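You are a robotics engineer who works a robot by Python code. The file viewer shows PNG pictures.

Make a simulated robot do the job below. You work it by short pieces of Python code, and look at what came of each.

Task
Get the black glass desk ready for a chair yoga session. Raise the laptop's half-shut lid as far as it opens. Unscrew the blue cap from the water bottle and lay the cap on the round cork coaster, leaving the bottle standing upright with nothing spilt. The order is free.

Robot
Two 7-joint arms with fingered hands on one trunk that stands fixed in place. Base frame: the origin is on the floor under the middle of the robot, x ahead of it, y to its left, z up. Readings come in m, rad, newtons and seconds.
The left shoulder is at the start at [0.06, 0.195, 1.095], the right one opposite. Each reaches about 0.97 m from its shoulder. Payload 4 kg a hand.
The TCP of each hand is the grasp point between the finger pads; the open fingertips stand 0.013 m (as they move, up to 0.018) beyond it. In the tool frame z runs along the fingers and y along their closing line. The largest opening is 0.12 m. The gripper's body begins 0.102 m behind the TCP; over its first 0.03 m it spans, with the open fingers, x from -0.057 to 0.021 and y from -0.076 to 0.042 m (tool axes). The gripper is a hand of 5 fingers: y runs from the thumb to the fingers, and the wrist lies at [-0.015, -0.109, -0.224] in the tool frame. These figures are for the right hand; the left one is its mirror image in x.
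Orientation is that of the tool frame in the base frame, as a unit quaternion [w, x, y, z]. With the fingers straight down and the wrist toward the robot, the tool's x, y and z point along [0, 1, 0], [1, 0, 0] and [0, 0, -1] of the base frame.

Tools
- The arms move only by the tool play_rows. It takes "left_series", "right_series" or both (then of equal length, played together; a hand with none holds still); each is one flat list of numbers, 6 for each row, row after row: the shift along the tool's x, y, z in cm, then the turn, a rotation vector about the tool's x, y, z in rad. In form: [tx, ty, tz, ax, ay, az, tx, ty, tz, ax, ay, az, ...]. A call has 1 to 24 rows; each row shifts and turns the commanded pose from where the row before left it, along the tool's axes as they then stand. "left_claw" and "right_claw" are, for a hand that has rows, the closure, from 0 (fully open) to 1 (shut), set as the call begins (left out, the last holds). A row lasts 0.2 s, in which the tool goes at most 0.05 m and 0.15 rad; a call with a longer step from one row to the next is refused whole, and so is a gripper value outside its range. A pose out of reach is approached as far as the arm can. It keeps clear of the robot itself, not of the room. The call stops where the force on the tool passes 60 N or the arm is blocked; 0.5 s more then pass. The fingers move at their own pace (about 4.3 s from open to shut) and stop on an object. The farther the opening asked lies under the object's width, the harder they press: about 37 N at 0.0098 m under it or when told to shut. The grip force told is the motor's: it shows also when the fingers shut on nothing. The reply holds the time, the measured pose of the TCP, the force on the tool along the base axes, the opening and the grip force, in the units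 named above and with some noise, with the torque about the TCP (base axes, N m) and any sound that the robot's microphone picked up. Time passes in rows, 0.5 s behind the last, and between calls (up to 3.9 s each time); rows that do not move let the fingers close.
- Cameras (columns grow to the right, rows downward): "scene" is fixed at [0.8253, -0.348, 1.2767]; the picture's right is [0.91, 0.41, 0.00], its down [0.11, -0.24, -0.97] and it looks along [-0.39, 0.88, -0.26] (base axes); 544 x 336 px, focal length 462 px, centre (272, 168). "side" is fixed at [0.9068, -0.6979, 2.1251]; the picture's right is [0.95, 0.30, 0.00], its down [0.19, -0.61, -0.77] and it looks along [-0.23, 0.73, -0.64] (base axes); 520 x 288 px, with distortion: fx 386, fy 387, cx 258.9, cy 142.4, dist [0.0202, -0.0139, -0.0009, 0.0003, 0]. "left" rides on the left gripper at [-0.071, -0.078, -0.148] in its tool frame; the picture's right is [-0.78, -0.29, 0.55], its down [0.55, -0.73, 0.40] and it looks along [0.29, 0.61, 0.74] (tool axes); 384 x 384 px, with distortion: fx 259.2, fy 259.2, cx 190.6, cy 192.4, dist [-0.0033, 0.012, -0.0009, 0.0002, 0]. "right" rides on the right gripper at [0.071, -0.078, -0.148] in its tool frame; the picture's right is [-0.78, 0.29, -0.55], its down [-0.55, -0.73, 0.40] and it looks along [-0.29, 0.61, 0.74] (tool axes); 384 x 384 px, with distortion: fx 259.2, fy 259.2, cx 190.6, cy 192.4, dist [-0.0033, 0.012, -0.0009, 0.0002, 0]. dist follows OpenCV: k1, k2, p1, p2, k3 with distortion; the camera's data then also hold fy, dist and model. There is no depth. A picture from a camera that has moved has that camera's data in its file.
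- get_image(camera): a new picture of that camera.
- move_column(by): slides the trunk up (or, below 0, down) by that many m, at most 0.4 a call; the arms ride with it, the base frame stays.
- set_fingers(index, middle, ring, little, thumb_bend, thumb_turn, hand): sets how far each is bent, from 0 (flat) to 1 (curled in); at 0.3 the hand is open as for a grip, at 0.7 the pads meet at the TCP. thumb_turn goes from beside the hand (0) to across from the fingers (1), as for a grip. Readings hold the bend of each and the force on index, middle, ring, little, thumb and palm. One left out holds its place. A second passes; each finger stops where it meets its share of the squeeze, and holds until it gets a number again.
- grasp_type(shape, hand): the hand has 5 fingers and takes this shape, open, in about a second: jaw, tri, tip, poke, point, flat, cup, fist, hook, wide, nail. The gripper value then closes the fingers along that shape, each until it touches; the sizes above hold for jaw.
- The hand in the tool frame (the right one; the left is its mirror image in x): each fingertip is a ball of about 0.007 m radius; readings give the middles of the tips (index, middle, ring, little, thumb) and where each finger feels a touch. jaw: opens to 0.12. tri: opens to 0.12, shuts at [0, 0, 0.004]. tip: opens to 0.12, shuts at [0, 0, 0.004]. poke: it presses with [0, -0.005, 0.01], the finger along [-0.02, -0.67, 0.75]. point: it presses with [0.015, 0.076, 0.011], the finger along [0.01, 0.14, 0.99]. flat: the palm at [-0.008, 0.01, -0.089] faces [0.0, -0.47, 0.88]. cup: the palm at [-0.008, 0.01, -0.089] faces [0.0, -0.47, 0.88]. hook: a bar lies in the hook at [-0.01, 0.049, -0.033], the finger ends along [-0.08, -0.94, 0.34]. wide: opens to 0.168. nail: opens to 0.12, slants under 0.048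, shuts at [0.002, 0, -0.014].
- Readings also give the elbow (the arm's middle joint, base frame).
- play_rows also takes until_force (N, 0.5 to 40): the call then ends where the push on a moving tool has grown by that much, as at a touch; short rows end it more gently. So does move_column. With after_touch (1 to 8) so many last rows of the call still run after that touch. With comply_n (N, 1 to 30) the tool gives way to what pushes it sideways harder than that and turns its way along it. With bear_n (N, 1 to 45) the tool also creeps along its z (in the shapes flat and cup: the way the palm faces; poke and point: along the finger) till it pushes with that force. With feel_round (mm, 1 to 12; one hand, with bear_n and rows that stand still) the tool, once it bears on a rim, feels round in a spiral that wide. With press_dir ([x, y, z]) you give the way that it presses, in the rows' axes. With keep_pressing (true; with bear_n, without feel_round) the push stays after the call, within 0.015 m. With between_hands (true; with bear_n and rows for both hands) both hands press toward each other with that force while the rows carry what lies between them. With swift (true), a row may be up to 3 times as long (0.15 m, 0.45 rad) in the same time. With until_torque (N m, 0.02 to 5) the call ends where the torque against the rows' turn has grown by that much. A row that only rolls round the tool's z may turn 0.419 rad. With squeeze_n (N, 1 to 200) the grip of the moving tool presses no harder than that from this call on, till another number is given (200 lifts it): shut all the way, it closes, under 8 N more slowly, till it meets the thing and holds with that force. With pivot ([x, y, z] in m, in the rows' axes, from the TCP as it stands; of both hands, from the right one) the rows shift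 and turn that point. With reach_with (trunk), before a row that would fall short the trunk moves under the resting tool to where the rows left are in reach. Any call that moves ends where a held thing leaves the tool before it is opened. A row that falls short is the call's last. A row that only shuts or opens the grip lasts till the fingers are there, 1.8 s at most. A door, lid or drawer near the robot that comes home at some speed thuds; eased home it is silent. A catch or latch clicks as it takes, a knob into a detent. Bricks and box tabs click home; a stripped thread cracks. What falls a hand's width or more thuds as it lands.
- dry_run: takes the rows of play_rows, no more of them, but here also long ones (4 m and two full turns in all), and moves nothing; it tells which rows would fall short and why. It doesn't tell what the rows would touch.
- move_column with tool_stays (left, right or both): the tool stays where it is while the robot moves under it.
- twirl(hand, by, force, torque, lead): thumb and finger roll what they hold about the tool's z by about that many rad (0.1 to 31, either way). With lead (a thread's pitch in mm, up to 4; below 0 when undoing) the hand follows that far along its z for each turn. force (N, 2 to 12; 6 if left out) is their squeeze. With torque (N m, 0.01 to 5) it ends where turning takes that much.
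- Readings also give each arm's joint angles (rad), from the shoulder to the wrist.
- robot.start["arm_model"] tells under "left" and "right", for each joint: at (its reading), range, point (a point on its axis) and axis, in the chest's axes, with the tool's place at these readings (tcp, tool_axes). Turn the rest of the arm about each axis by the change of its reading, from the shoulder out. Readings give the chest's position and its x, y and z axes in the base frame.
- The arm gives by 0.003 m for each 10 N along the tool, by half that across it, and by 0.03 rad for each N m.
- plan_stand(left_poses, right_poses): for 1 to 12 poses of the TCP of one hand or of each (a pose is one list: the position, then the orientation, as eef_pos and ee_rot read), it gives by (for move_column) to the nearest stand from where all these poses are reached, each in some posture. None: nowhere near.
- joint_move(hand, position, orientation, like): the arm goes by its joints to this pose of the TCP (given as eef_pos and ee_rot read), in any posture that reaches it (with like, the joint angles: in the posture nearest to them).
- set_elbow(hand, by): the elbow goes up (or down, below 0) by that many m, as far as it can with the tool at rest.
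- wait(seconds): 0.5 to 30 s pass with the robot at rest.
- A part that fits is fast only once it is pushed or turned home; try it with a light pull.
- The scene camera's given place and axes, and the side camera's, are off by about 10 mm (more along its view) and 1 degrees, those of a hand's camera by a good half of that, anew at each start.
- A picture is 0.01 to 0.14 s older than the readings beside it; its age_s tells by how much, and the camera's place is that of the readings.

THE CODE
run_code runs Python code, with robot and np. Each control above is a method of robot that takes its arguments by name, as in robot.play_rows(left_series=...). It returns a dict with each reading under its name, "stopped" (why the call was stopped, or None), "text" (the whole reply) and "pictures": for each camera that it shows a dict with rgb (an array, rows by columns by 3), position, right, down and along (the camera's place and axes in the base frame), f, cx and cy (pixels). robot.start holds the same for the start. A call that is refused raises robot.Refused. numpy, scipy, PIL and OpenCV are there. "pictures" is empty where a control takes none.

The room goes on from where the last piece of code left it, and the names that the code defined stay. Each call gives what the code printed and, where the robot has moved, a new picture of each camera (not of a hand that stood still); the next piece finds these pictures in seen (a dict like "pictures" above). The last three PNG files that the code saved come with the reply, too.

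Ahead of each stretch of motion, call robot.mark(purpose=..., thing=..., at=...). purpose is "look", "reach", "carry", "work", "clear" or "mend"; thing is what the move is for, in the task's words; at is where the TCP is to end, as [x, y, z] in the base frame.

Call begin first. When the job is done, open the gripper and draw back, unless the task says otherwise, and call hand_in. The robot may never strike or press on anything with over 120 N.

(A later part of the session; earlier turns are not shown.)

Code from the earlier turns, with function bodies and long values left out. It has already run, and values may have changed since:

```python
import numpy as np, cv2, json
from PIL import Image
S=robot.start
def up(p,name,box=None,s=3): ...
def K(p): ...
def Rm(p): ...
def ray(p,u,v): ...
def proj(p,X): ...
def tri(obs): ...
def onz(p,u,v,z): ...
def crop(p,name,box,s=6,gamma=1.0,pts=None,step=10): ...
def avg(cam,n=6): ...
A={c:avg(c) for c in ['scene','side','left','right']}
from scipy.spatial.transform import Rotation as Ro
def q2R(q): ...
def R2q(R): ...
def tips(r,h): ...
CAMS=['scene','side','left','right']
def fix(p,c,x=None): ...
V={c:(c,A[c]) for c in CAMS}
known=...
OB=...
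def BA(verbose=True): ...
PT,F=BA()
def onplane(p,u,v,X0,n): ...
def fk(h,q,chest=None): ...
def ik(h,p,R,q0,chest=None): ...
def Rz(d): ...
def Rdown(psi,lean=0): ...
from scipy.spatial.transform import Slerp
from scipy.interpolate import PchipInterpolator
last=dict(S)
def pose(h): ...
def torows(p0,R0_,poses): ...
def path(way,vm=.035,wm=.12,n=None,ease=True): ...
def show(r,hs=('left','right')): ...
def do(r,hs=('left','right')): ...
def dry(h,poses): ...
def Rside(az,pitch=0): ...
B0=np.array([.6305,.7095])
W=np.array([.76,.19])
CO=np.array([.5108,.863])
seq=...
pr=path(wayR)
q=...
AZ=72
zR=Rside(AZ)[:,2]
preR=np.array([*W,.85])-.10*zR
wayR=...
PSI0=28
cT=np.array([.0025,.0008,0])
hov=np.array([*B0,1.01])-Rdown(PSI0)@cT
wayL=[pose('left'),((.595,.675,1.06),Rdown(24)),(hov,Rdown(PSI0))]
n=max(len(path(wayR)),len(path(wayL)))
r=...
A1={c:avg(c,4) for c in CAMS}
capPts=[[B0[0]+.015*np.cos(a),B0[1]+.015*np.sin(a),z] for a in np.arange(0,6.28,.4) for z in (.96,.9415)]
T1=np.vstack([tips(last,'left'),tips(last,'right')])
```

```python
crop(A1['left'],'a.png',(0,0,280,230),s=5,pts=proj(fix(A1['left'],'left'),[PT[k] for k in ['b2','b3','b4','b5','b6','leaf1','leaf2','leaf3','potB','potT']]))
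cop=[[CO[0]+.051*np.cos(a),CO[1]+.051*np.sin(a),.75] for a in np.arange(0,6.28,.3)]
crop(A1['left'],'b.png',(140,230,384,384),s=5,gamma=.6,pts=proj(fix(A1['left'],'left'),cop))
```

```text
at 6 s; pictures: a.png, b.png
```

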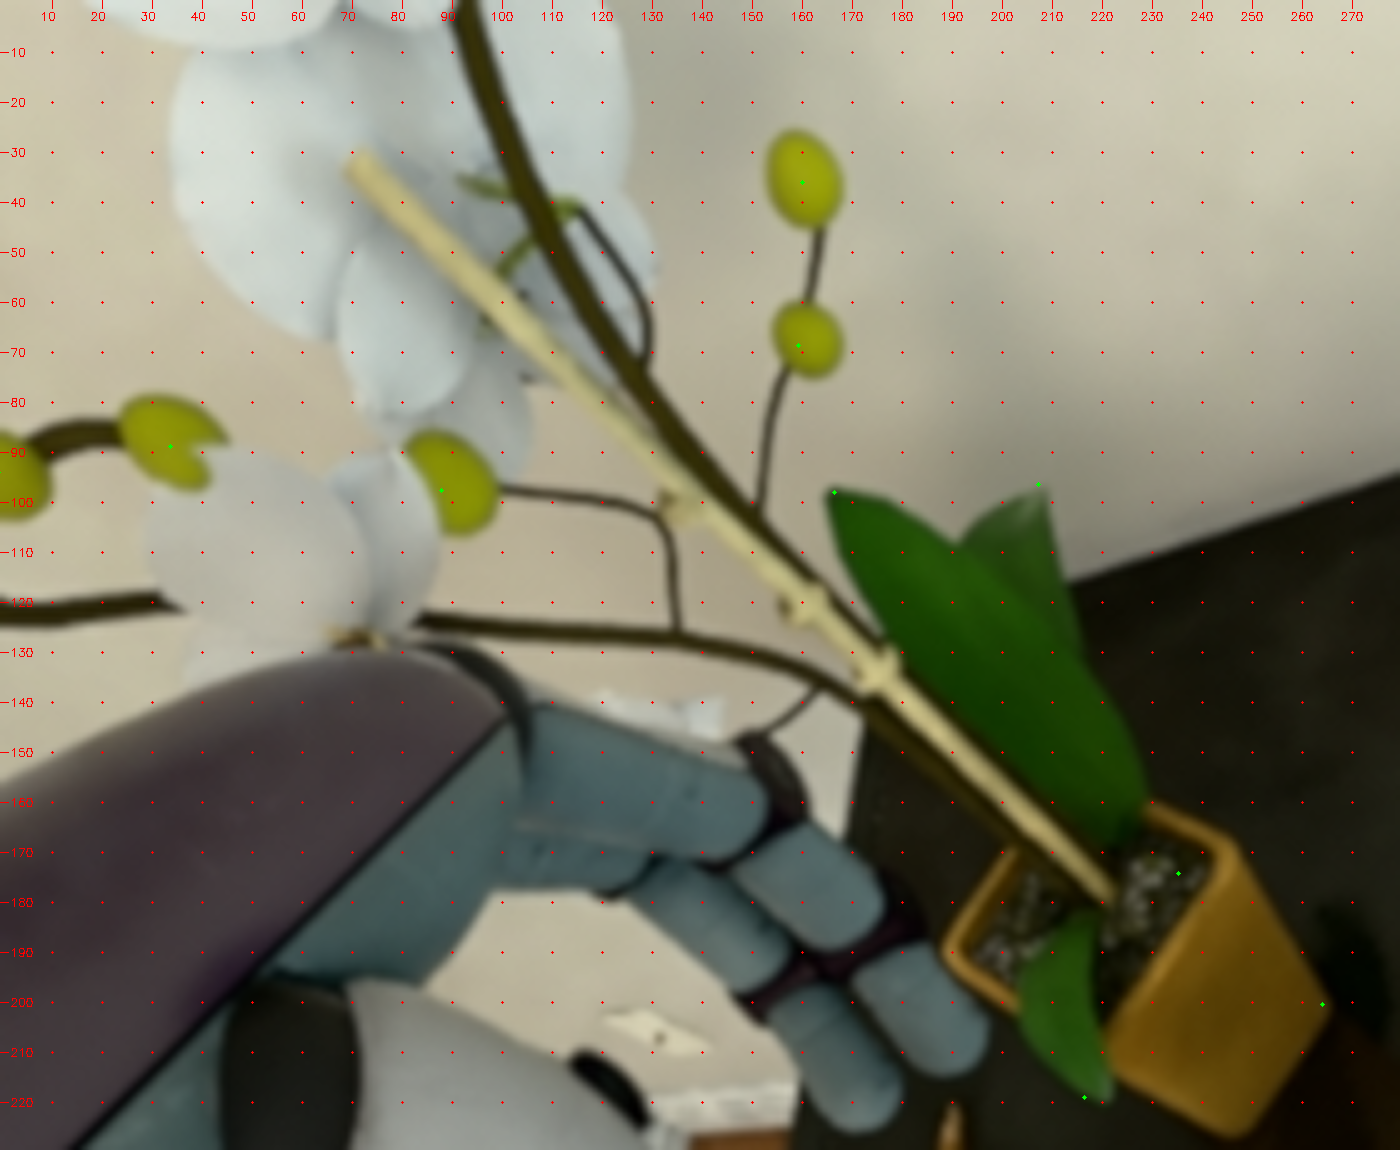

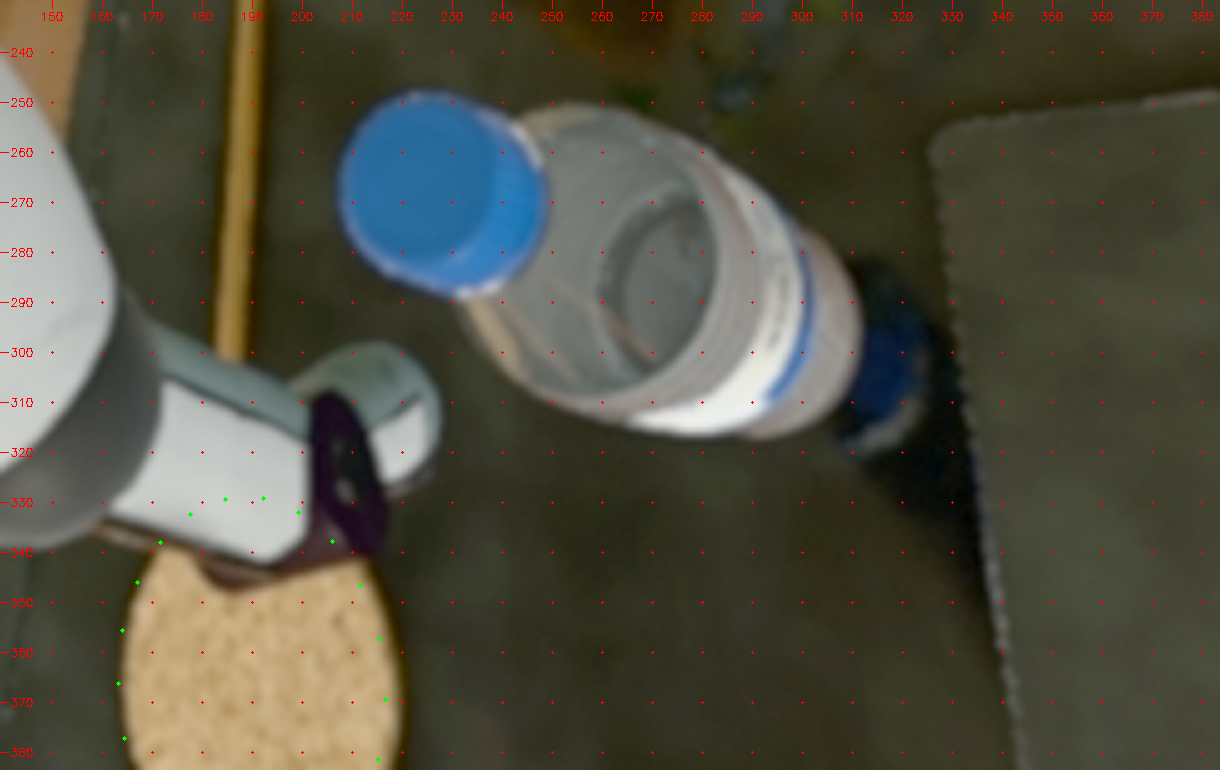

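```python
V['left1']=('left',A1['left'])
for k,uv in {'cap':(228.5,268),'b3':(34.5,88),'b4':(89.5,96),'b5':(161,67.3),'b6':(160.5,35.3),'leaf1':(165,97),'leaf2':(208,96),'potB':(265.5,201)}.items(): OB[k].append(('left1',*uv))
OB['coaster']=[('side',279,142.8),('left1',192,368.5)]
OB.pop('potT')
known+=[('left1',T1[0],188.3,205.8),('left1',T1[1],171,217),('left1',T1[4],214.5,311.5),('scene',T1[0],403.8,163.7),('scene',T1[1],401.5,162),('scene',T1[4],368.2,162.3)]
PT,F=BA()
```

```text
scene [ 0.003  -0.006  -0.0182 -0.0033  0.0064  0.0102]
side [-0.0075 -0.0076  0.0018  0.0011  0.0033  0.0126]
left [-0.0023  0.0006 -0.0055  0.0021 -0.0033 -0.0067]
right [-0.0008  0.0115  0.0026  0.0007 -0.0036  0.0057]
lidR [0.5338 0.2897 0.902 ] [[0.0, 0.1], [-0.3, -0.2], [-0.1, -0.1]]
lidL [0.4926 0.6248 0.9007] [[0.2, -0.2], [0.2, 0.1]]
hingeR [0.7222 0.3086 0.7701] [[-0.8, -0.0], [-0.1, 0.4], [0.4, -0.3]]
baseR [0.4903 0.2815 0.7631] [[-0.1, 0.0], [-0.0, -0.0]]
nbFL [0.6864 0.2783 0.7653] [[-0.4, 0.9], [-0.1, -0.3], [-0.3, -0.2]]
nbFR [0.7087 0.1398 0.7616] [[1.3, -1.0], [0.4, 0.4], [0.3, 0.1]]
nbNR [0.5004 0.1086 0.7563] [[0.6, -0.1], [0.0, 0.2]]
dFR [1.0229 0.0319 0.7503] [[-0.1, -0.1], [-0.0, 0.1]]
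dNR [0.4409 0.0278 0.7429] [[0.0, -0.0], [0.0, 0.0]]
dNL [0.4379 0.9748 0.7494] [[0.1, -0.1], [0.5, -0.4], [0.5, 0.2]]
F1 [0.8426 0.6911 1.1988] [[-0.0, 0.1], [-0.0, -0.1], [-0.0, -0.0]]
F2 [0.7904 0.7331 1.1588] [[-0.0, 0.4], [-0.1, 0.3], [-0.4, -0.2]]
b1 [0.8904 0.6723 1.2806] [[0.0, 0.0], [-0.0, -0.0]]
b2 [0.7264 0.8202 1.1283] [[-0.3, -0.0], [0.6, 0.1]]
b3 [0.7419 0.8096 1.112 ] [[-0.0, 0.2], [-0.0, 0.1], [-0.1, -0.0]]
b4 [0.7589 0.7936 1.0759] [[0.1, 0.1], [-0.2, 0.1], [-0.1, -0.0]]
b5 [0.8094 0.749  1.0402] [[-0.1, 0.1], [0.1, 0.1], [-0.0, -0.0]]
b6 [0.823  0.7363 1.0601] [[-0.0, -0.0], [0.1, -0.1], [0.0, 0.0]]
F3 [0.7227 0.8035 1.0776] [[0.0, 0.0], [-0.1, -0.0]]
F4 [0.7326 0.8072 1.0109] [[0.0, 0.0], [-0.0, -0.0]]
leaf1 [0.815  0.7747 1.002 ] [[0.1, -0.6], [0.7, -0.3], [0.3, 0.3]]
leaf2 [0.9102 0.7837 0.9023] [[0.0, -0.0], [0.0, -0.0], [0.0, 0.0]]
leaf3 [0.7158 0.7748 0.8532] [[0.1, 0.0], [-0.3, -0.1]]
cap [0.6307 0.7044 0.9528] [[-0.1, -0.1], [0.2, 0.3], [-0.0, -0.0]]
potB [0.7839 0.7405 0.7475] [[-0.2, 0.1], [-0.2, 0.0], [-0.1, -0.2]]
tpNR [0.4907 0.4022 0.7612] [[0.6, 0.3], [0.7, -0.2]]
tpFR [0.5584 0.4105 0.7615] [[-0.6, -0.3], [-0.6, 0.2]]
coaster [0.5114 0.8489 0.7615] [[-0.4, -0.1], [0.0, -0.1]]
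[[-0.8, 0.6], [0.2, -0.3], [0.1, -0.3], [0.3, 0.0], [-0.4, -0.3], [-0.3, 0.5], [-0.2, 0.1], [0.1, 0.2], [-0.5, 0.0], [-0.3, 0.2], [0.6, -1.4], [0.5, -1.1], [0.4, -1.6], [-1.5, -0.9], [-1.6, -0.9], [-0.9, -0.2], [0.0, 0.3], [0.2, 0.1], [-2.7, -1.1], [-0.0, 0.6], [-0.3, -0.0], [0.4, -0.2]]
at 6 s; pictures: none, as the robot has not moved
```

```python
B0=PT['cap'][:2].copy()
cT=np.array([.0007,.0006,0])
g=np.array([*B0,.957])-Rdown(PSI0)@cT
robot.mark(purpose='reach',thing='blue cap of the water bottle',at=g.tolist())
r=do(robot.play_rows(left_series=torows(*pose('left'),path([pose('left'),(g,Rdown(PSI0))],n=5)),left_claw=.6),['left'])
print(g,r['left_fingertips'])
Z6=[0.]*6
if np.linalg.norm(pose('left')[0]-g)<.003:
    r=do(robot.play_rows(left_series=Z6*6,left_claw=1,squeeze_n=30),['left']);print(r['left_fingertips'])
def view(cam,name,box,s=6,gamma=1,pts=None,n=3):
    p=fix(avg(cam,n),cam);crop(p,name,box,s=s,gamma=gamma,pts=None if pts is None else proj(p,pts));return p
view('scene','a.png',(340,130,440,280),s=7,pts=tips(last,'left'))
view('left','b.png',(130,170,330,350),s=5,pts=tips(last,'left'));
```

```text
t 7.4 stopped: None
left [0.6292, 0.705, 0.9561] y [ 0.882  0.472 -0.002] z [-0.003  0.002 -1.   ] F [0.7, 0.2, 0.6] T [0.02, -0.03, -0.01] w 0.0489 0.1 [0.1, 0.1, 0.1, 0.0, 0.0, 0.1]
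   q [0.571, 0.726, -0.103, 0.976, -0.122, 0.595, -0.164] elbow [0.2776, 0.4115, 1.2664] bend [0.54, 0.55, 0.95, 0.96, 0.54, 1.0]
  + left joints allow a turn about the tool's z of [0.524, -1.222]
  chest [0.0028, 0.0012, 1.095]
[0.6305 0.7035 0.957 ] [[-0.0089, 0.0317, 0.0042], [0.0083, 0.0311, 0.004], [0.024, -0.0093, -0.0645], [0.0369, -0.0118, -0.0729], [0.0, -0.0312, 0.0042]]
t 10.0 stopped: None
left [0.6295, 0.7049, 0.9562] y [ 0.882  0.472 -0.   ] z [-0.002  0.004 -1.   ] F [0.6, -0.1, -0.3] T [0.02, -0.01, 0.01] w 0.0232 21.2 [9.5, 9.8, 0.0, 0.0, 19.1, 0.0]
   q [0.571, 0.726, -0.103, 0.976, -0.122, 0.593, -0.164] elbow [0.2775, 0.411, 1.2696] bend [0.62, 0.63, 1.0, 1.0, 0.62, 1.0]
  + left_mean force [0.08, 0.09, -0.04]
  + left_touch [[-0.0068, 0.0149, 0.0048], [0.0061, 0.0152, 0.0041], None, None, [-0.0003, -0.0155, 0.0022]]
  + right_mean force [-0.11, 0.08, 0.0]
  + left joints allow a turn about the tool's z of [0.524, -1.222]
  chest [0.0028, 0.0012, 1.095]
[[-0.009, 0.0188, 0.0034], [0.009, 0.0189, 0.004], [0.024, -0.0068, -0.0791], [0.0383, -0.0058, -0.0843], [-0.0007, -0.0188, 0.0032]]
at 10 s; pictures: scene, left, side, a.png, b.png
```

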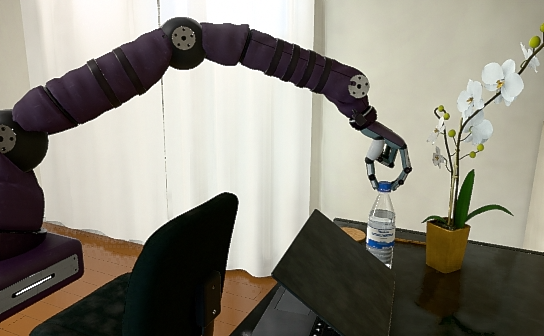

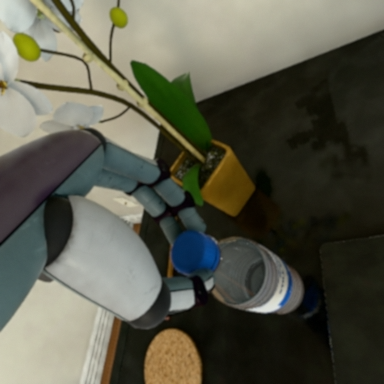

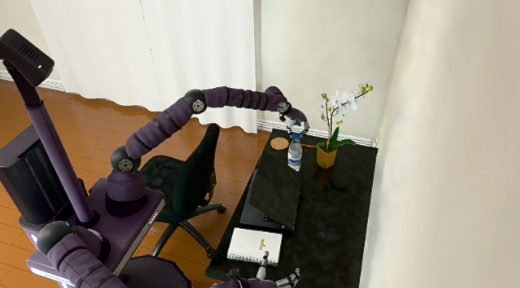

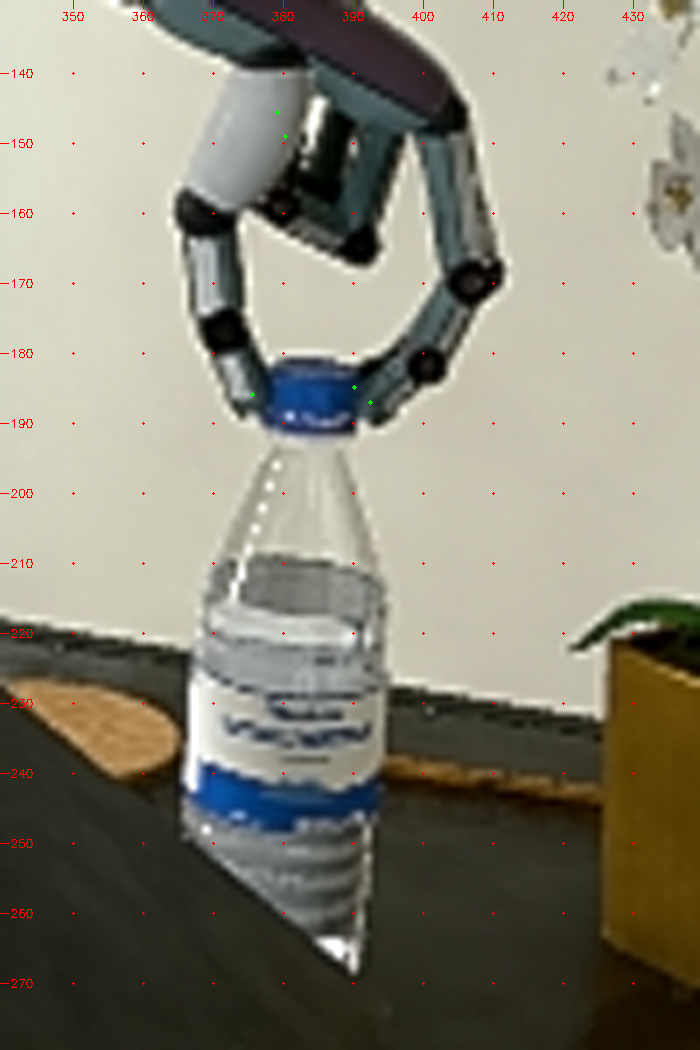

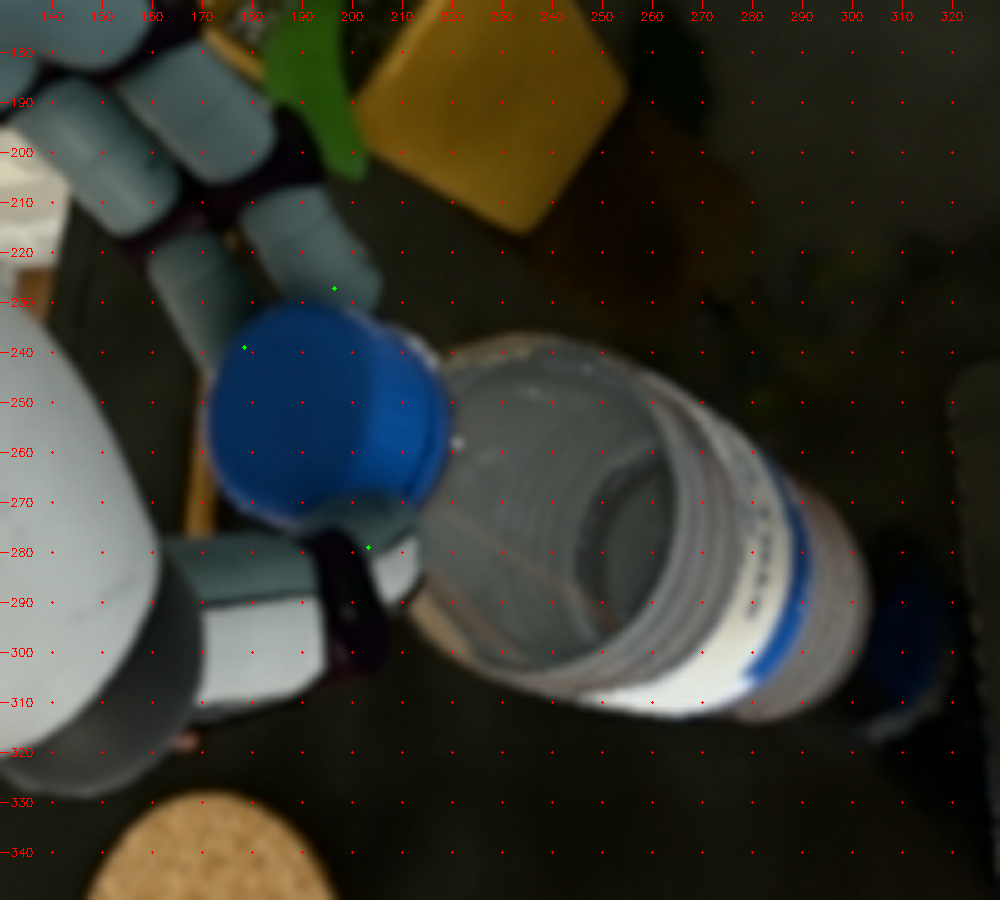

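```python
pick=pose('left')
PL_pick=fix(avg('left',3),'left')
robot.mark(purpose='carry',thing='water bottle',at=[*W.tolist(),.956])
r=do(robot.play_rows(left_series=torows(*pose('left'),[(pick[0]+[0,0,dz],pick[1]) for dz in (.002,.006,.012,.02,.025)])),['left']);print(r['left_fingertips'])
view('scene','a.png',(340,120,440,280),s=7,pts=tips(last,'left'));
```

```text
t 11.4 stopped: None
left [0.6302, 0.7042, 0.9802] y [ 0.882  0.472 -0.002] z [-0.003  0.002 -1.   ] F [-1.0, 0.4, -4.6] T [-0.01, -0.03, 0.02] w 0.0199 29.8 [12.9, 13.3, 0.0, 0.0, 27.0, 0.0]
   q [0.562, 0.707, -0.099, 0.946, -0.129, 0.644, -0.157] elbow [0.2797, 0.4058, 1.2758] bend [0.62, 0.63, 1.0, 1.0, 0.62, 1.0]
  + left_touch [[-0.0058, 0.0139, 0.0051], [0.0076, 0.0148, 0.0054], None, None, [0.0014, -0.0139, 0.0033]]
  + left joints allow a turn about the tool's z of [0.524, -1.222]
  chest [0.003, 0.0014, 1.0949]
[[-0.0092, 0.0177, 0.0051], [0.0099, 0.0186, 0.0045], [0.024, -0.0068, -0.0791], [0.0383, -0.0058, -0.0843], [-0.0001, -0.02, 0.0028]]
at 11 s; pictures: scene, left, side, a.png
```

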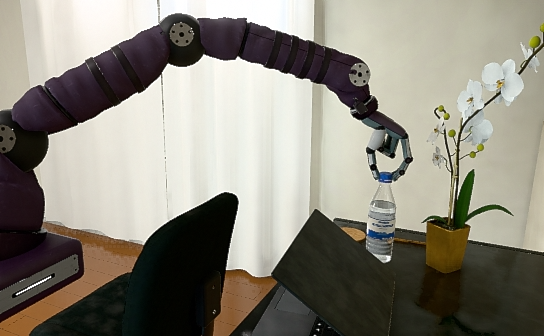

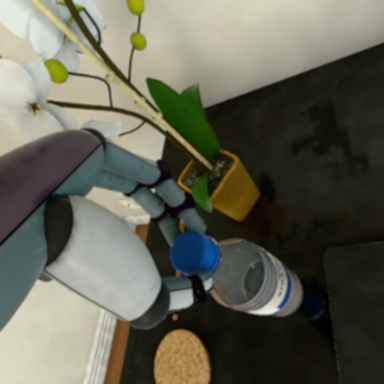

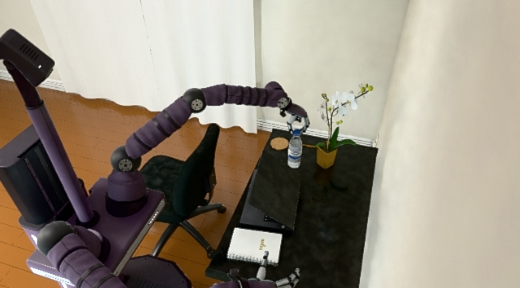

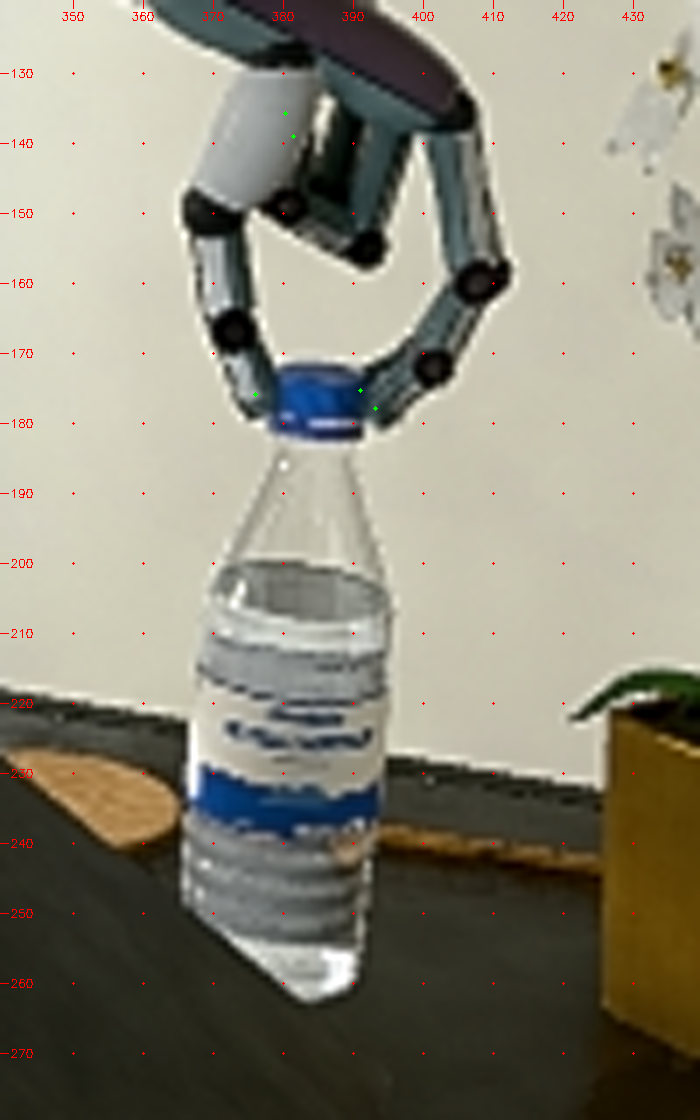

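```python
PS1=-65
way=[pose('left'),((.634,.698,1.06),Rdown(25)),((.69,.57,1.07),Rdown(3)),((.748,.35,1.04),Rdown(-40)),((.76,.205,1.01),Rdown(-62)),((*W,.972),Rdown(PS1))]
pp=path(way,vm=.032,wm=.11,n=24)
rows=torows(*pose('left'),pp);a=np.array(rows).reshape(-1,6);print(np.linalg.norm(a[:,:3],axis=1).max(),np.linalg.norm(a[:,3:],axis=1).max())
t=robot.dry_run(left_series=rows)['text'];print(t)
if t.startswith('every row'):
    r=do(robot.play_rows(left_series=rows));print(r['left_fingertips'])
view('scene','a.png',(320,220,500,336),s=6,pts=tips(last,'left'));
view('side','b.png',(250,170,370,288),s=7,gamma=.6,pts=[[*W,z] for z in np.arange(.747,.98,.02)]);
```

```text
3.629433123887692 0.09500223644109214
every row is in reach
left fingertips at the last pose, as now bent (base frame): [[0.757, 0.17, 0.966], [0.774, 0.178, 0.966], [0.777, 0.205, 1.05], [0.789, 0.212, 1.055], [0.749, 0.207, 0.968]]
t 16.8 stopped: None
left [0.7564, 0.1897, 0.9697] y [ 0.416 -0.909 -0.004] z [-0.003  0.003 -1.   ] F [-0.7, 0.2, -5.0] T [-0.02, -0.01, 0.01] w 0.0194 30.0 [14.5, 16.4, 0.0, 0.0, 28.6, 0.0]
   q [0.183, 0.944, 0.445, 0.892, -0.145, 1.082, -1.096] elbow [0.3637, 0.2912, 1.2513] bend [0.63, 0.63, 1.0, 1.0, 0.62, 1.0]
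right [0.7279, 0.0929, 0.8499] y [ 0.952 -0.307 -0.001] z [0.307 0.952 0.003] F [-0.4, 0.6, -0.2] T [-0.02, 0.04, 0.02] w 0.1201 0.0 [0.0, 0.1, 0.1, 0.0, 0.1, 0.0]
   q [0.438, 1.478, 0.522, 1.346, 2.08, 0.768, -1.857] elbow [0.3885, -0.3212, 1.051] bend [0.3, 0.3, 0.3, 0.3, 0.3, 0.97]
  + left_touch [[-0.008, 0.014, 0.0043], [0.0066, 0.0146, 0.0036], None, None, [-0.0002, -0.0151, 0.0037]]
  + left joints allow a turn about the tool's z of [0.175, -2.793]
  chest [0.0045, 0.0002, 1.0957]
[[-0.0092, 0.0179, 0.0042], [0.0085, 0.0178, 0.0043], [0.024, -0.0068, -0.0791], [0.0383, -0.0058, -0.0843], [-0.0008, -0.0195, 0.0046]]
at 17 s; pictures: scene, left, side, a.png, b.png
```

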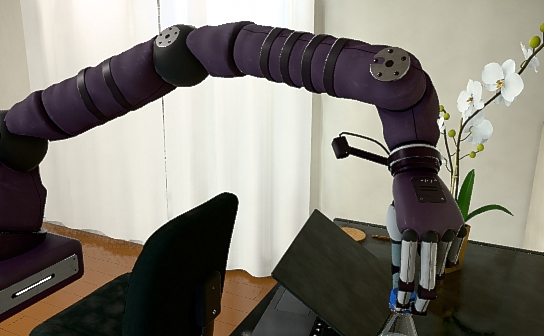

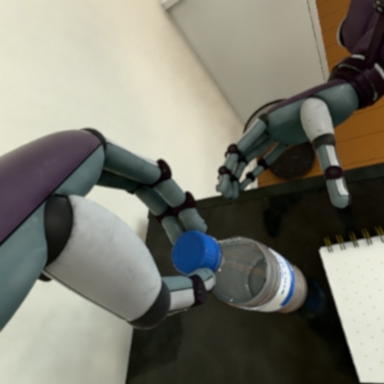

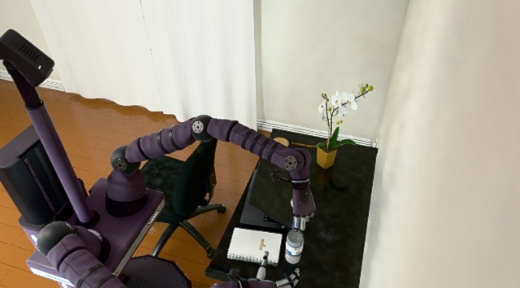

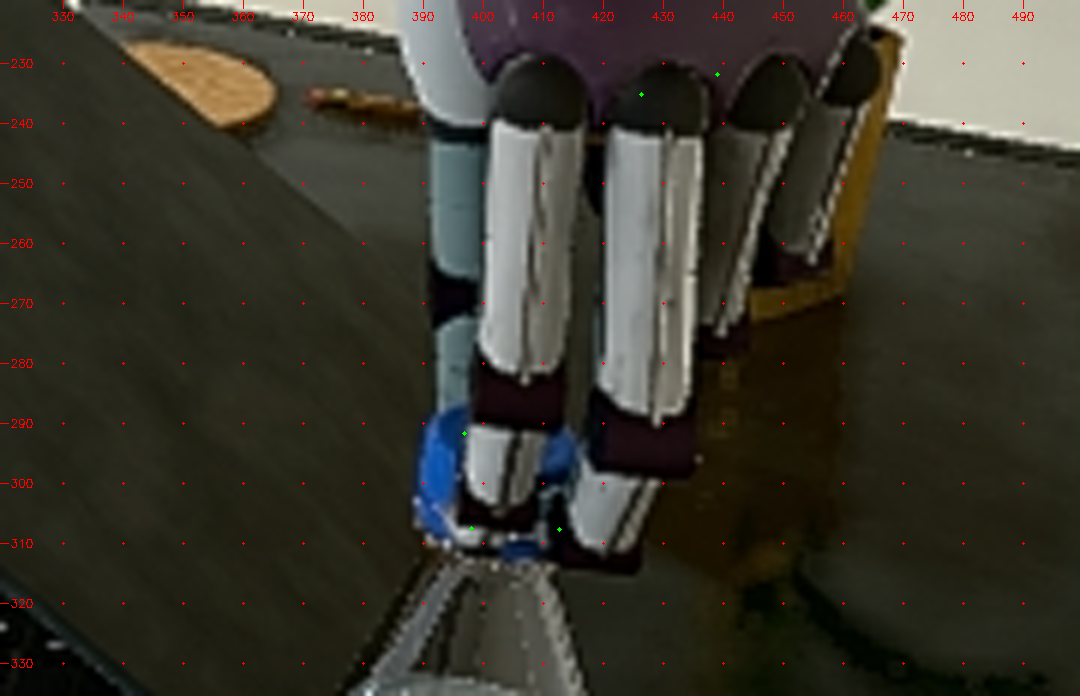

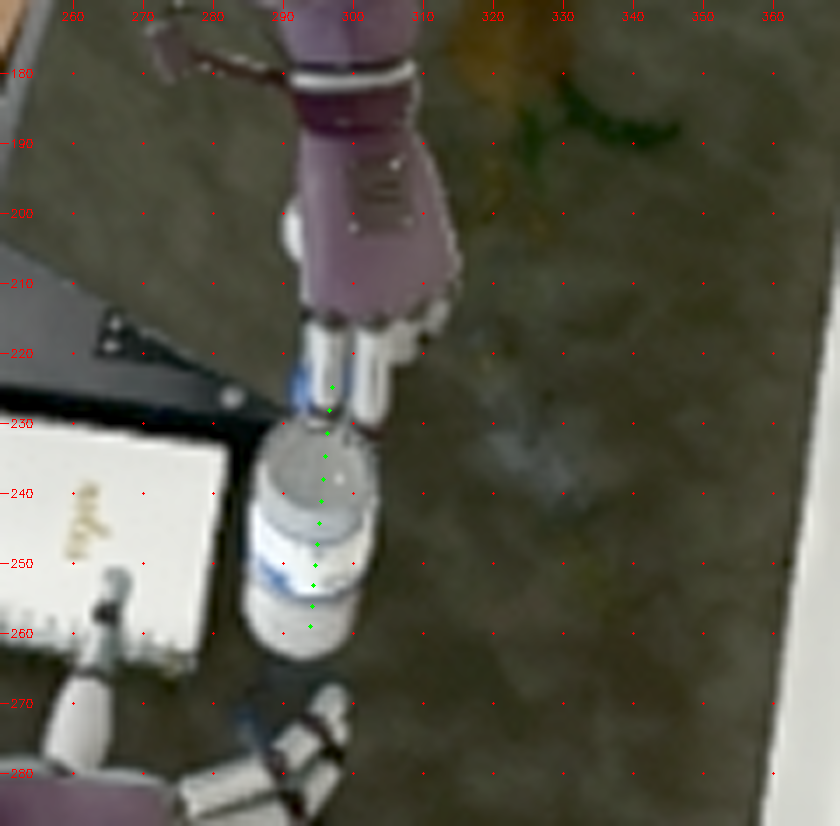

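```python
r=do(robot.play_rows(left_series=[0,0,.4,0,0,0]*2+[0,0,.15,0,0,0]*8,until_force=3.5),['left'])
pl=view('left','a.png',(130,100,384,350),s=4,gamma=.8,pts=tips(last,'right'))
pr_=view('right','b.png',(0,0,384,384),s=3,pts=[[*pose('left')[0][:2],z] for z in np.arange(.747,.98,.02)])
```

```text
t 19.3 stopped: stopped in row 10 (left hand): the force on the tool changed by as much as was asked; the commanded pose now lies on the row's line, as far along as the tool got
left [0.7584, 0.1897, 0.957] y [ 0.416 -0.909 -0.004] z [-0.003  0.003 -1.   ] F [0.4, -0.3, -1.3] T [0.03, 0.07, 0.0] w 0.0202 29.9 [16.0, 13.2, 0.0, 0.0, 27.6, 0.1]
   q [0.188, 0.96, 0.443, 0.894, -0.145, 1.066, -1.107] elbow [0.3667, 0.2941, 1.2473] bend [0.63, 0.63, 1.0, 1.0, 0.62, 1.0]
  + left_touch [[-0.007, 0.0139, 0.0043], [0.0071, 0.0145, 0.0041], None, None, [-0.0011, -0.015, 0.0037]]
  + left joints allow a turn about the tool's z of [0.349, -2.793]
  + stopped in row 10 (left hand) the force on the tool changed by as much as was asked; the commanded pose now lies on the row's line, as far along as the tool got
  chest [0.0043, 0.0002, 1.0957]
at 19 s; pictures: scene, left, side, a.png, b.png
```

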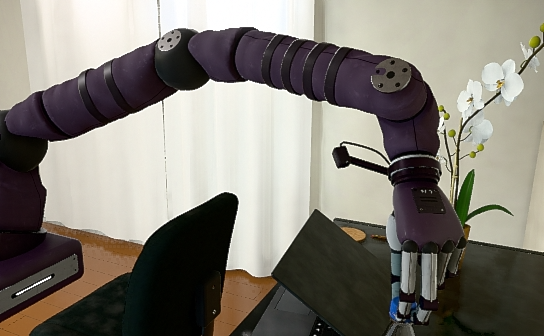

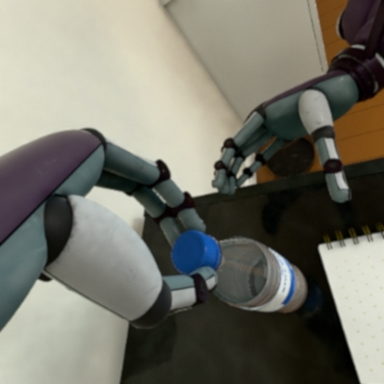

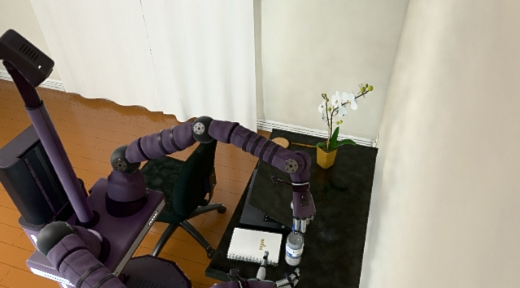

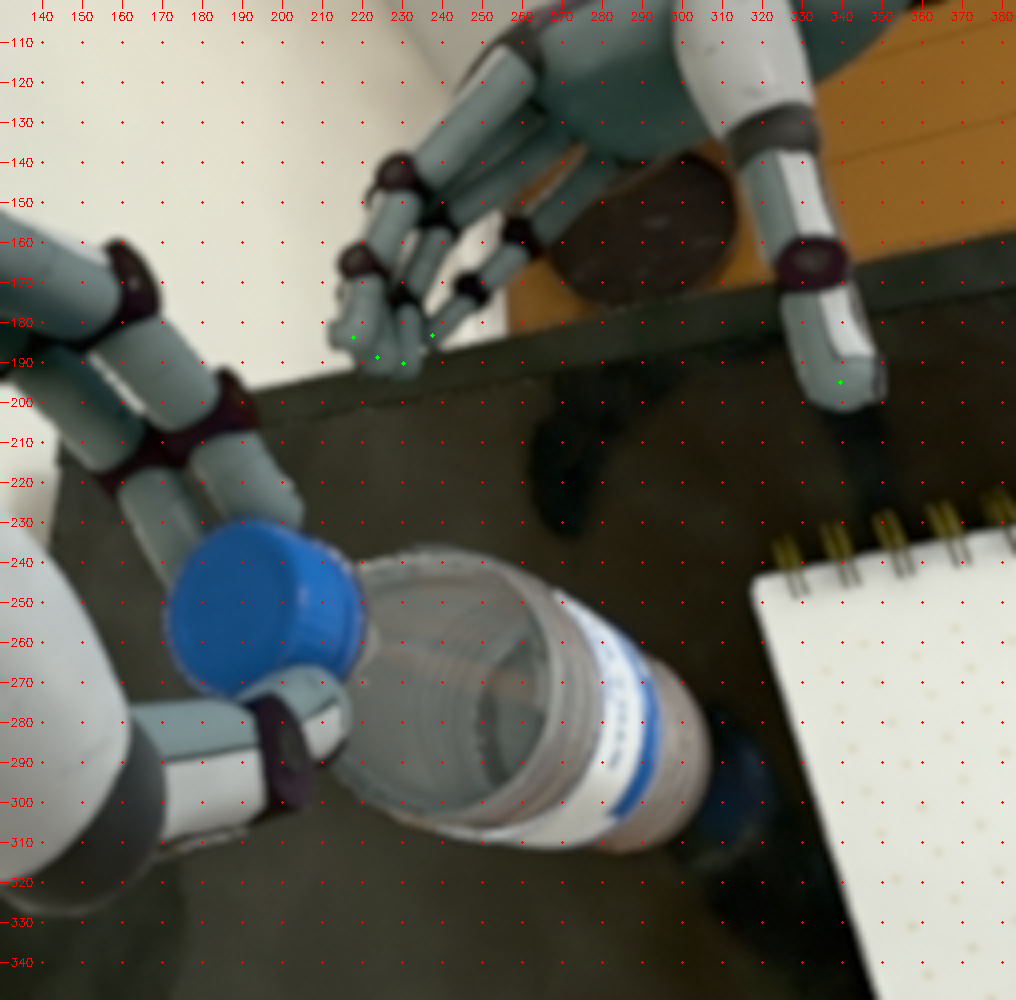

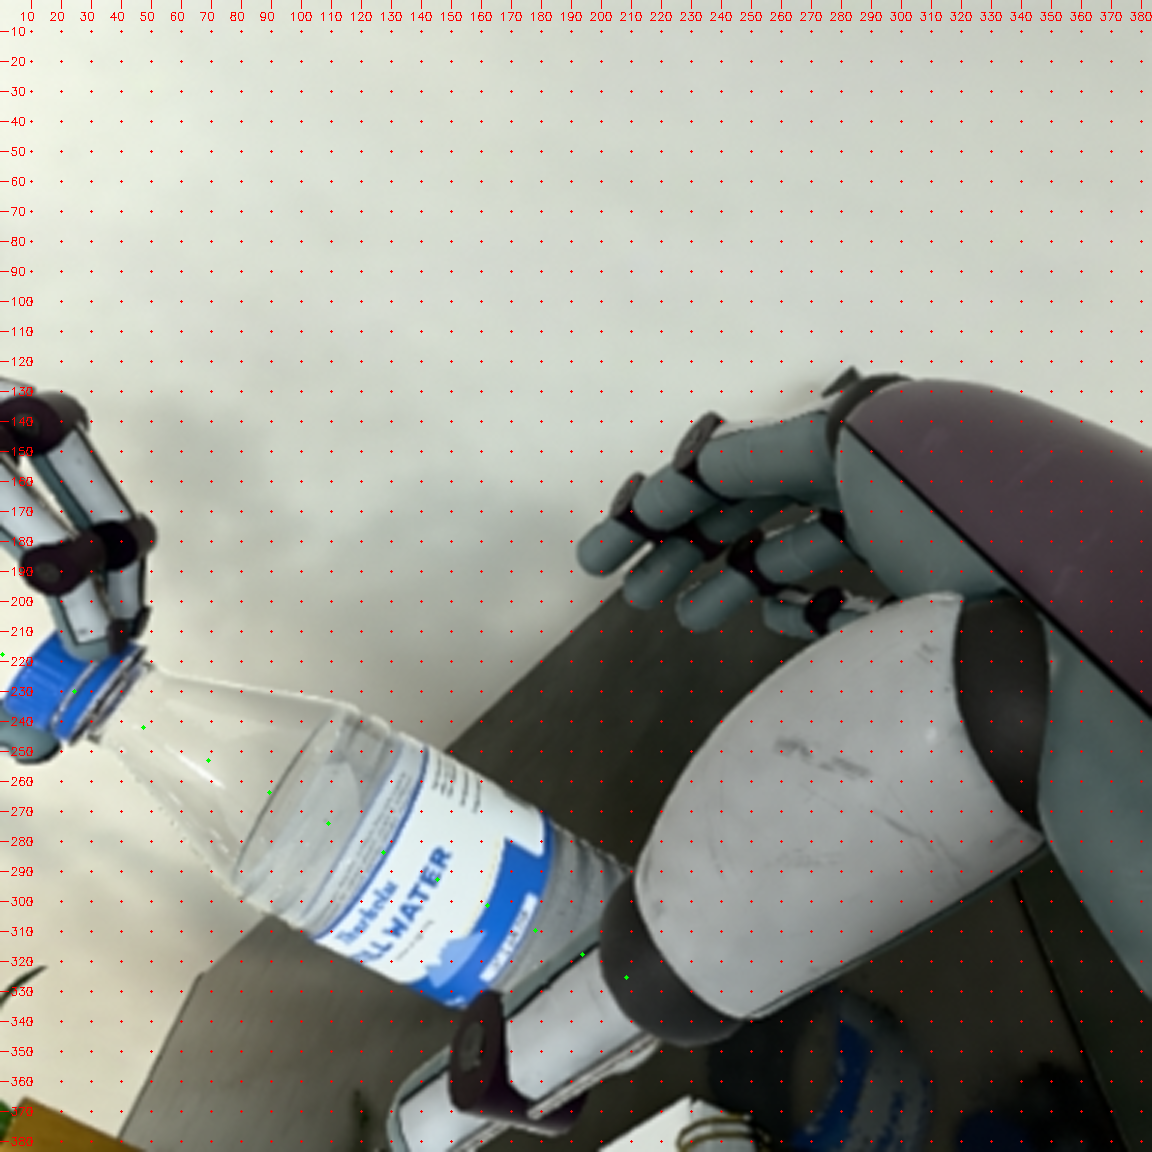

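```python
BC=np.array([.7563,.1886])
gR=np.array([*BC,.845])+.003*zR
robot.mark(purpose='reach',thing='water bottle',at=gR.tolist())
r=do(robot.play_rows(right_series=torows(*pose('right'),path([pose('right'),(gR,Rside(AZ))],n=7)),right_claw=.2))
print(gR,r['right_fingertips'])
if np.linalg.norm(pose('right')[0]-gR)<.003 and r['stopped'] is None:
    r=do(robot.play_rows(right_series=Z6*8,right_claw=1,squeeze_n=25));print(r['right_fingertips'])
pl=view('left','a.png',(130,130,384,384),s=4,gamma=.8,pts=tips(last,'right'))
```

```text
t 21.1 stopped: None
left [0.7584, 0.1901, 0.957] y [ 0.418 -0.908 -0.004] z [-0.003  0.003 -1.   ] F [-0.5, 0.6, -2.6] T [0.02, 0.01, 0.0] w 0.0199 29.5 [14.5, 15.8, 0.1, 0.1, 28.9, 0.0]
   q [0.19, 0.96, 0.443, 0.895, -0.145, 1.065, -1.107] elbow [0.3623, 0.2942, 1.2448] bend [0.63, 0.63, 1.0, 1.0, 0.62, 1.0]
right [0.7543, 0.191, 0.8453] y [ 0.952 -0.307 -0.001] z [0.307 0.952 0.003] F [-0.3, 0.9, -0.4] T [0.03, 0.01, -0.02] w 0.0959 0.0 [0.0, 0.1, 0.0, 0.1, 0.1, 0.0]
   q [0.232, 1.635, 0.55, 1.091, 2.183, 0.707, -1.885] elbow [0.4014, -0.2339, 1.0241] bend [0.38, 0.38, 0.38, 0.38, 0.39, 0.98]
  + left_touch [[-0.0076, 0.014, 0.0034], [0.0067, 0.0157, 0.0035], None, None, [0.001, -0.0151, 0.0039]]
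  + right joints allow a turn about the tool's z of [2.094, -1.047]
  chest [0.0044, 0.0006, 1.0957]
[0.7572 0.1915 0.845 ] [[0.0061, 0.0549, 0.0053], [-0.0114, 0.0557, 0.0045], [-0.0271, 0.056, -0.0002], [-0.043, 0.0594, -0.0161], [0.0004, -0.0556, 0.004]]
t 24.8 stopped: None
left [0.7584, 0.1899, 0.957] y [ 0.416 -0.909 -0.004] z [-0.003  0.003 -1.   ] F [-0.3, -0.8, -1.6] T [0.04, 0.05, -0.01] w 0.0201 30.1 [15.7, 14.7, 0.1, 0.1, 28.4, 0.0]
   q [0.19, 0.96, 0.443, 0.895, -0.145, 1.065, -1.107] elbow [0.3623, 0.2942, 1.2448] bend [0.63, 0.63, 1.0, 1.0, 0.62, 1.0]
right [0.7548, 0.1915, 0.8452] y [ 0.952 -0.306  0.004] z [0.306 0.952 0.003] F [1.1, 1.1, 0.4] T [-0.04, -0.14, 0.04] w 0.0515 24.6 [13.3, 5.7, 2.6, 1.3, 22.5, 0.0]
   q [0.23, 1.637, 0.55, 1.086, 2.18, 0.709, -1.885] elbow [0.4061, -0.2339, 1.0203] bend [0.52, 0.52, 0.52, 0.55, 0.54, 1.0]
  + left_mean force [-0.55, -0.38, -1.88]
  + left_touch [[-0.0063, 0.014, 0.0034], [0.0069, 0.015, 0.0045], None, None, [-0.0001, -0.0154, 0.0031]]
  + right_mean force [0.89, 0.33, 0.03]
  + right_touch [[0.0065, 0.0311, 0.0039], [-0.0116, 0.0284, 0.0033], [-0.0282, 0.0304, -0.0011], [-0.0422, 0.0267, -0.0141], [-0.0003, -0.029, 0.0034]]
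  + right joints allow a turn about the tool's z of [2.094, -1.047]
  chest [0.0044, 0.0006, 1.0957]
[[0.005, 0.0342, 0.0054], [-0.0111, 0.0336, 0.0053], [-0.0284, 0.0348, 0.0], [-0.0424, 0.0314, -0.0152], [0.0002, -0.033, 0.0045]]
at 25 s; pictures: scene, right, side, a.png
```

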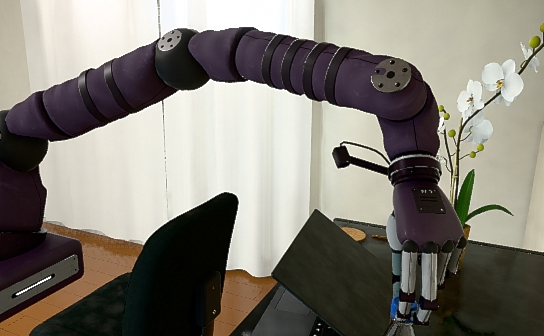

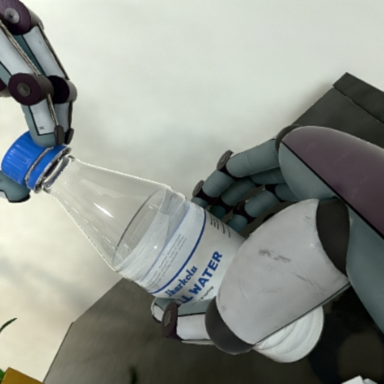

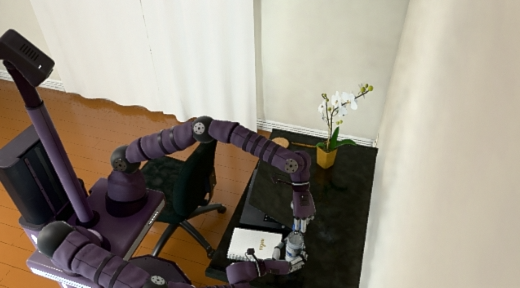

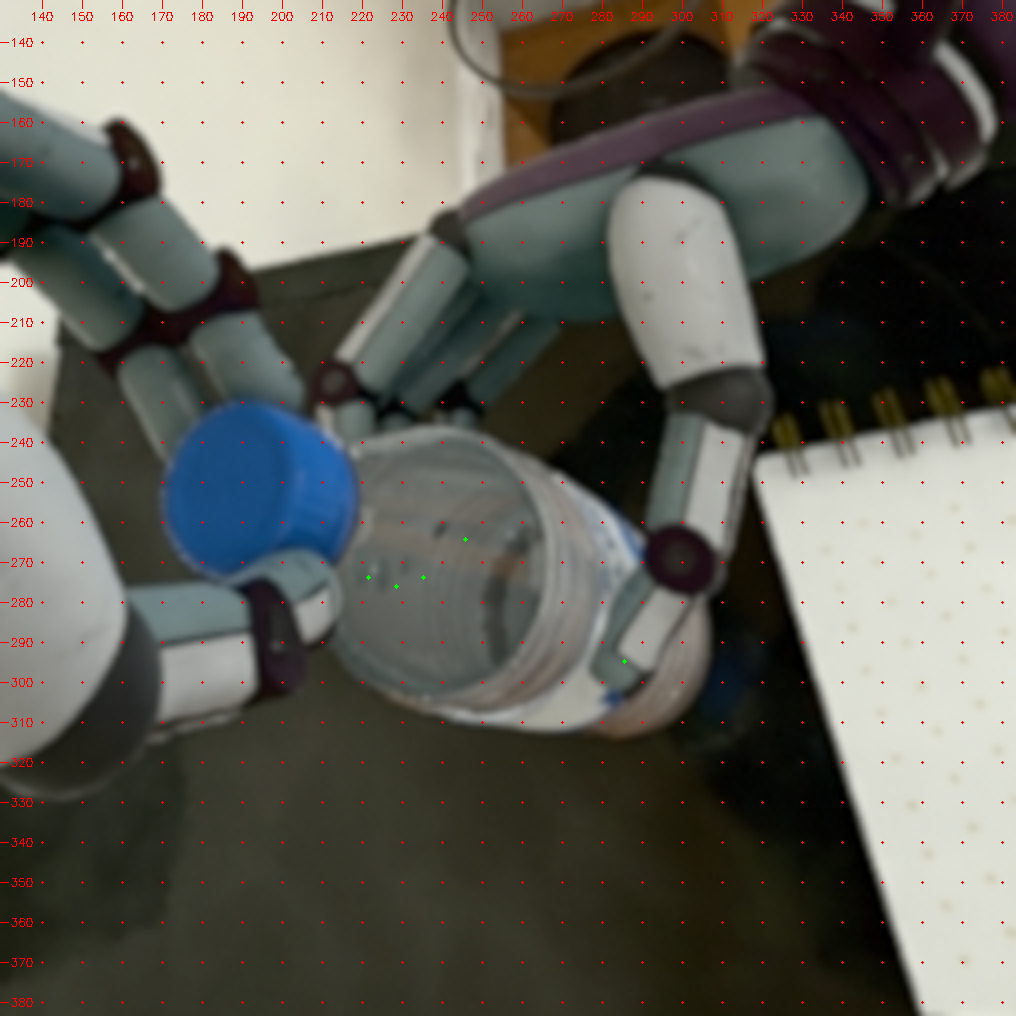

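```python
RV=[fix(avg('right',3),'right')];LV=[pl]
robot.mark(purpose='work',thing='blue cap',at=pose('left')[0].tolist())
def turnrows(steps,rise=.045): 
    return [v for a in steps for v in (0,0,-rise*a,0,0,-a)]
r=do(robot.play_rows(left_series=turnrows([.05,.08,.1,.12,.12,.12]),until_torque=1.5))
RV.append(fix(avg('right',3),'right'));LV.append(fix(avg('left',3),'left'))
def pair(a,b,box,name,s=4):
    crop(a,'/tmp/_1.png',box,s=s);crop(b,'/tmp/_2.png',box,s=s)
    Image.fromarray(np.hstack([np.array(Image.open('/tmp/_1.png')),np.array(Image.open('/tmp/_2.png'))])).save(name)
pair(RV[-2],RV[-1],(0,100,250,350),'a.png',3)
pair(LV[-2],LV[-1],(150,200,320,350),'b.png',4)
```

```text
t 26.6 stopped: None
left [0.7579, 0.1901, 0.9571] y [ 0.846 -0.533  0.002] z [-0.002 -0.005 -1.   ] F [0.0, -1.8, -2.5] T [-0.08, 0.0, -0.52] w 0.0178 30.0 [16.7, 18.5, 0.0, 0.1, 32.4, 0.0]
   q [0.01, 0.764, 0.106, 1.278, -0.127, 0.567, -0.522] elbow [0.3311, 0.2715, 1.3077] bend [0.66, 0.61, 1.0, 1.0, 0.63, 1.0]
right [0.7548, 0.1925, 0.8463] y [ 0.956 -0.295  0.002] z [ 0.295  0.956 -0.002] F [0.2, 3.1, 1.8] T [-0.12, -0.02, 0.56] w 0.0501 24.5 [15.5, 6.2, 3.0, 3.1, 24.7, 0.0]
   q [0.225, 1.632, 0.546, 1.079, 2.161, 0.695, -1.861] elbow [0.4052, -0.232, 1.0275] bend [0.52, 0.52, 0.52, 0.56, 0.55, 1.0]
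  + left_touch [[-0.0063, 0.0121, 0.0035], [0.0081, 0.0166, 0.0051], None, None, [0.0086, -0.0143, 0.002]]
  + right_touch [[0.0057, 0.0314, 0.0038], [-0.0106, 0.0301, 0.0031], [-0.0268, 0.0301, -0.0014], [-0.0423, 0.0263, -0.0145], [0.0011, -0.0284, 0.0031]]
  + left joints allow a turn about the tool's z of [0.873, -2.269]
  chest [0.0042, 0.0005, 1.0958]
at 27 s; pictures: scene, left, side, _1.png, _2.png, b.png
```

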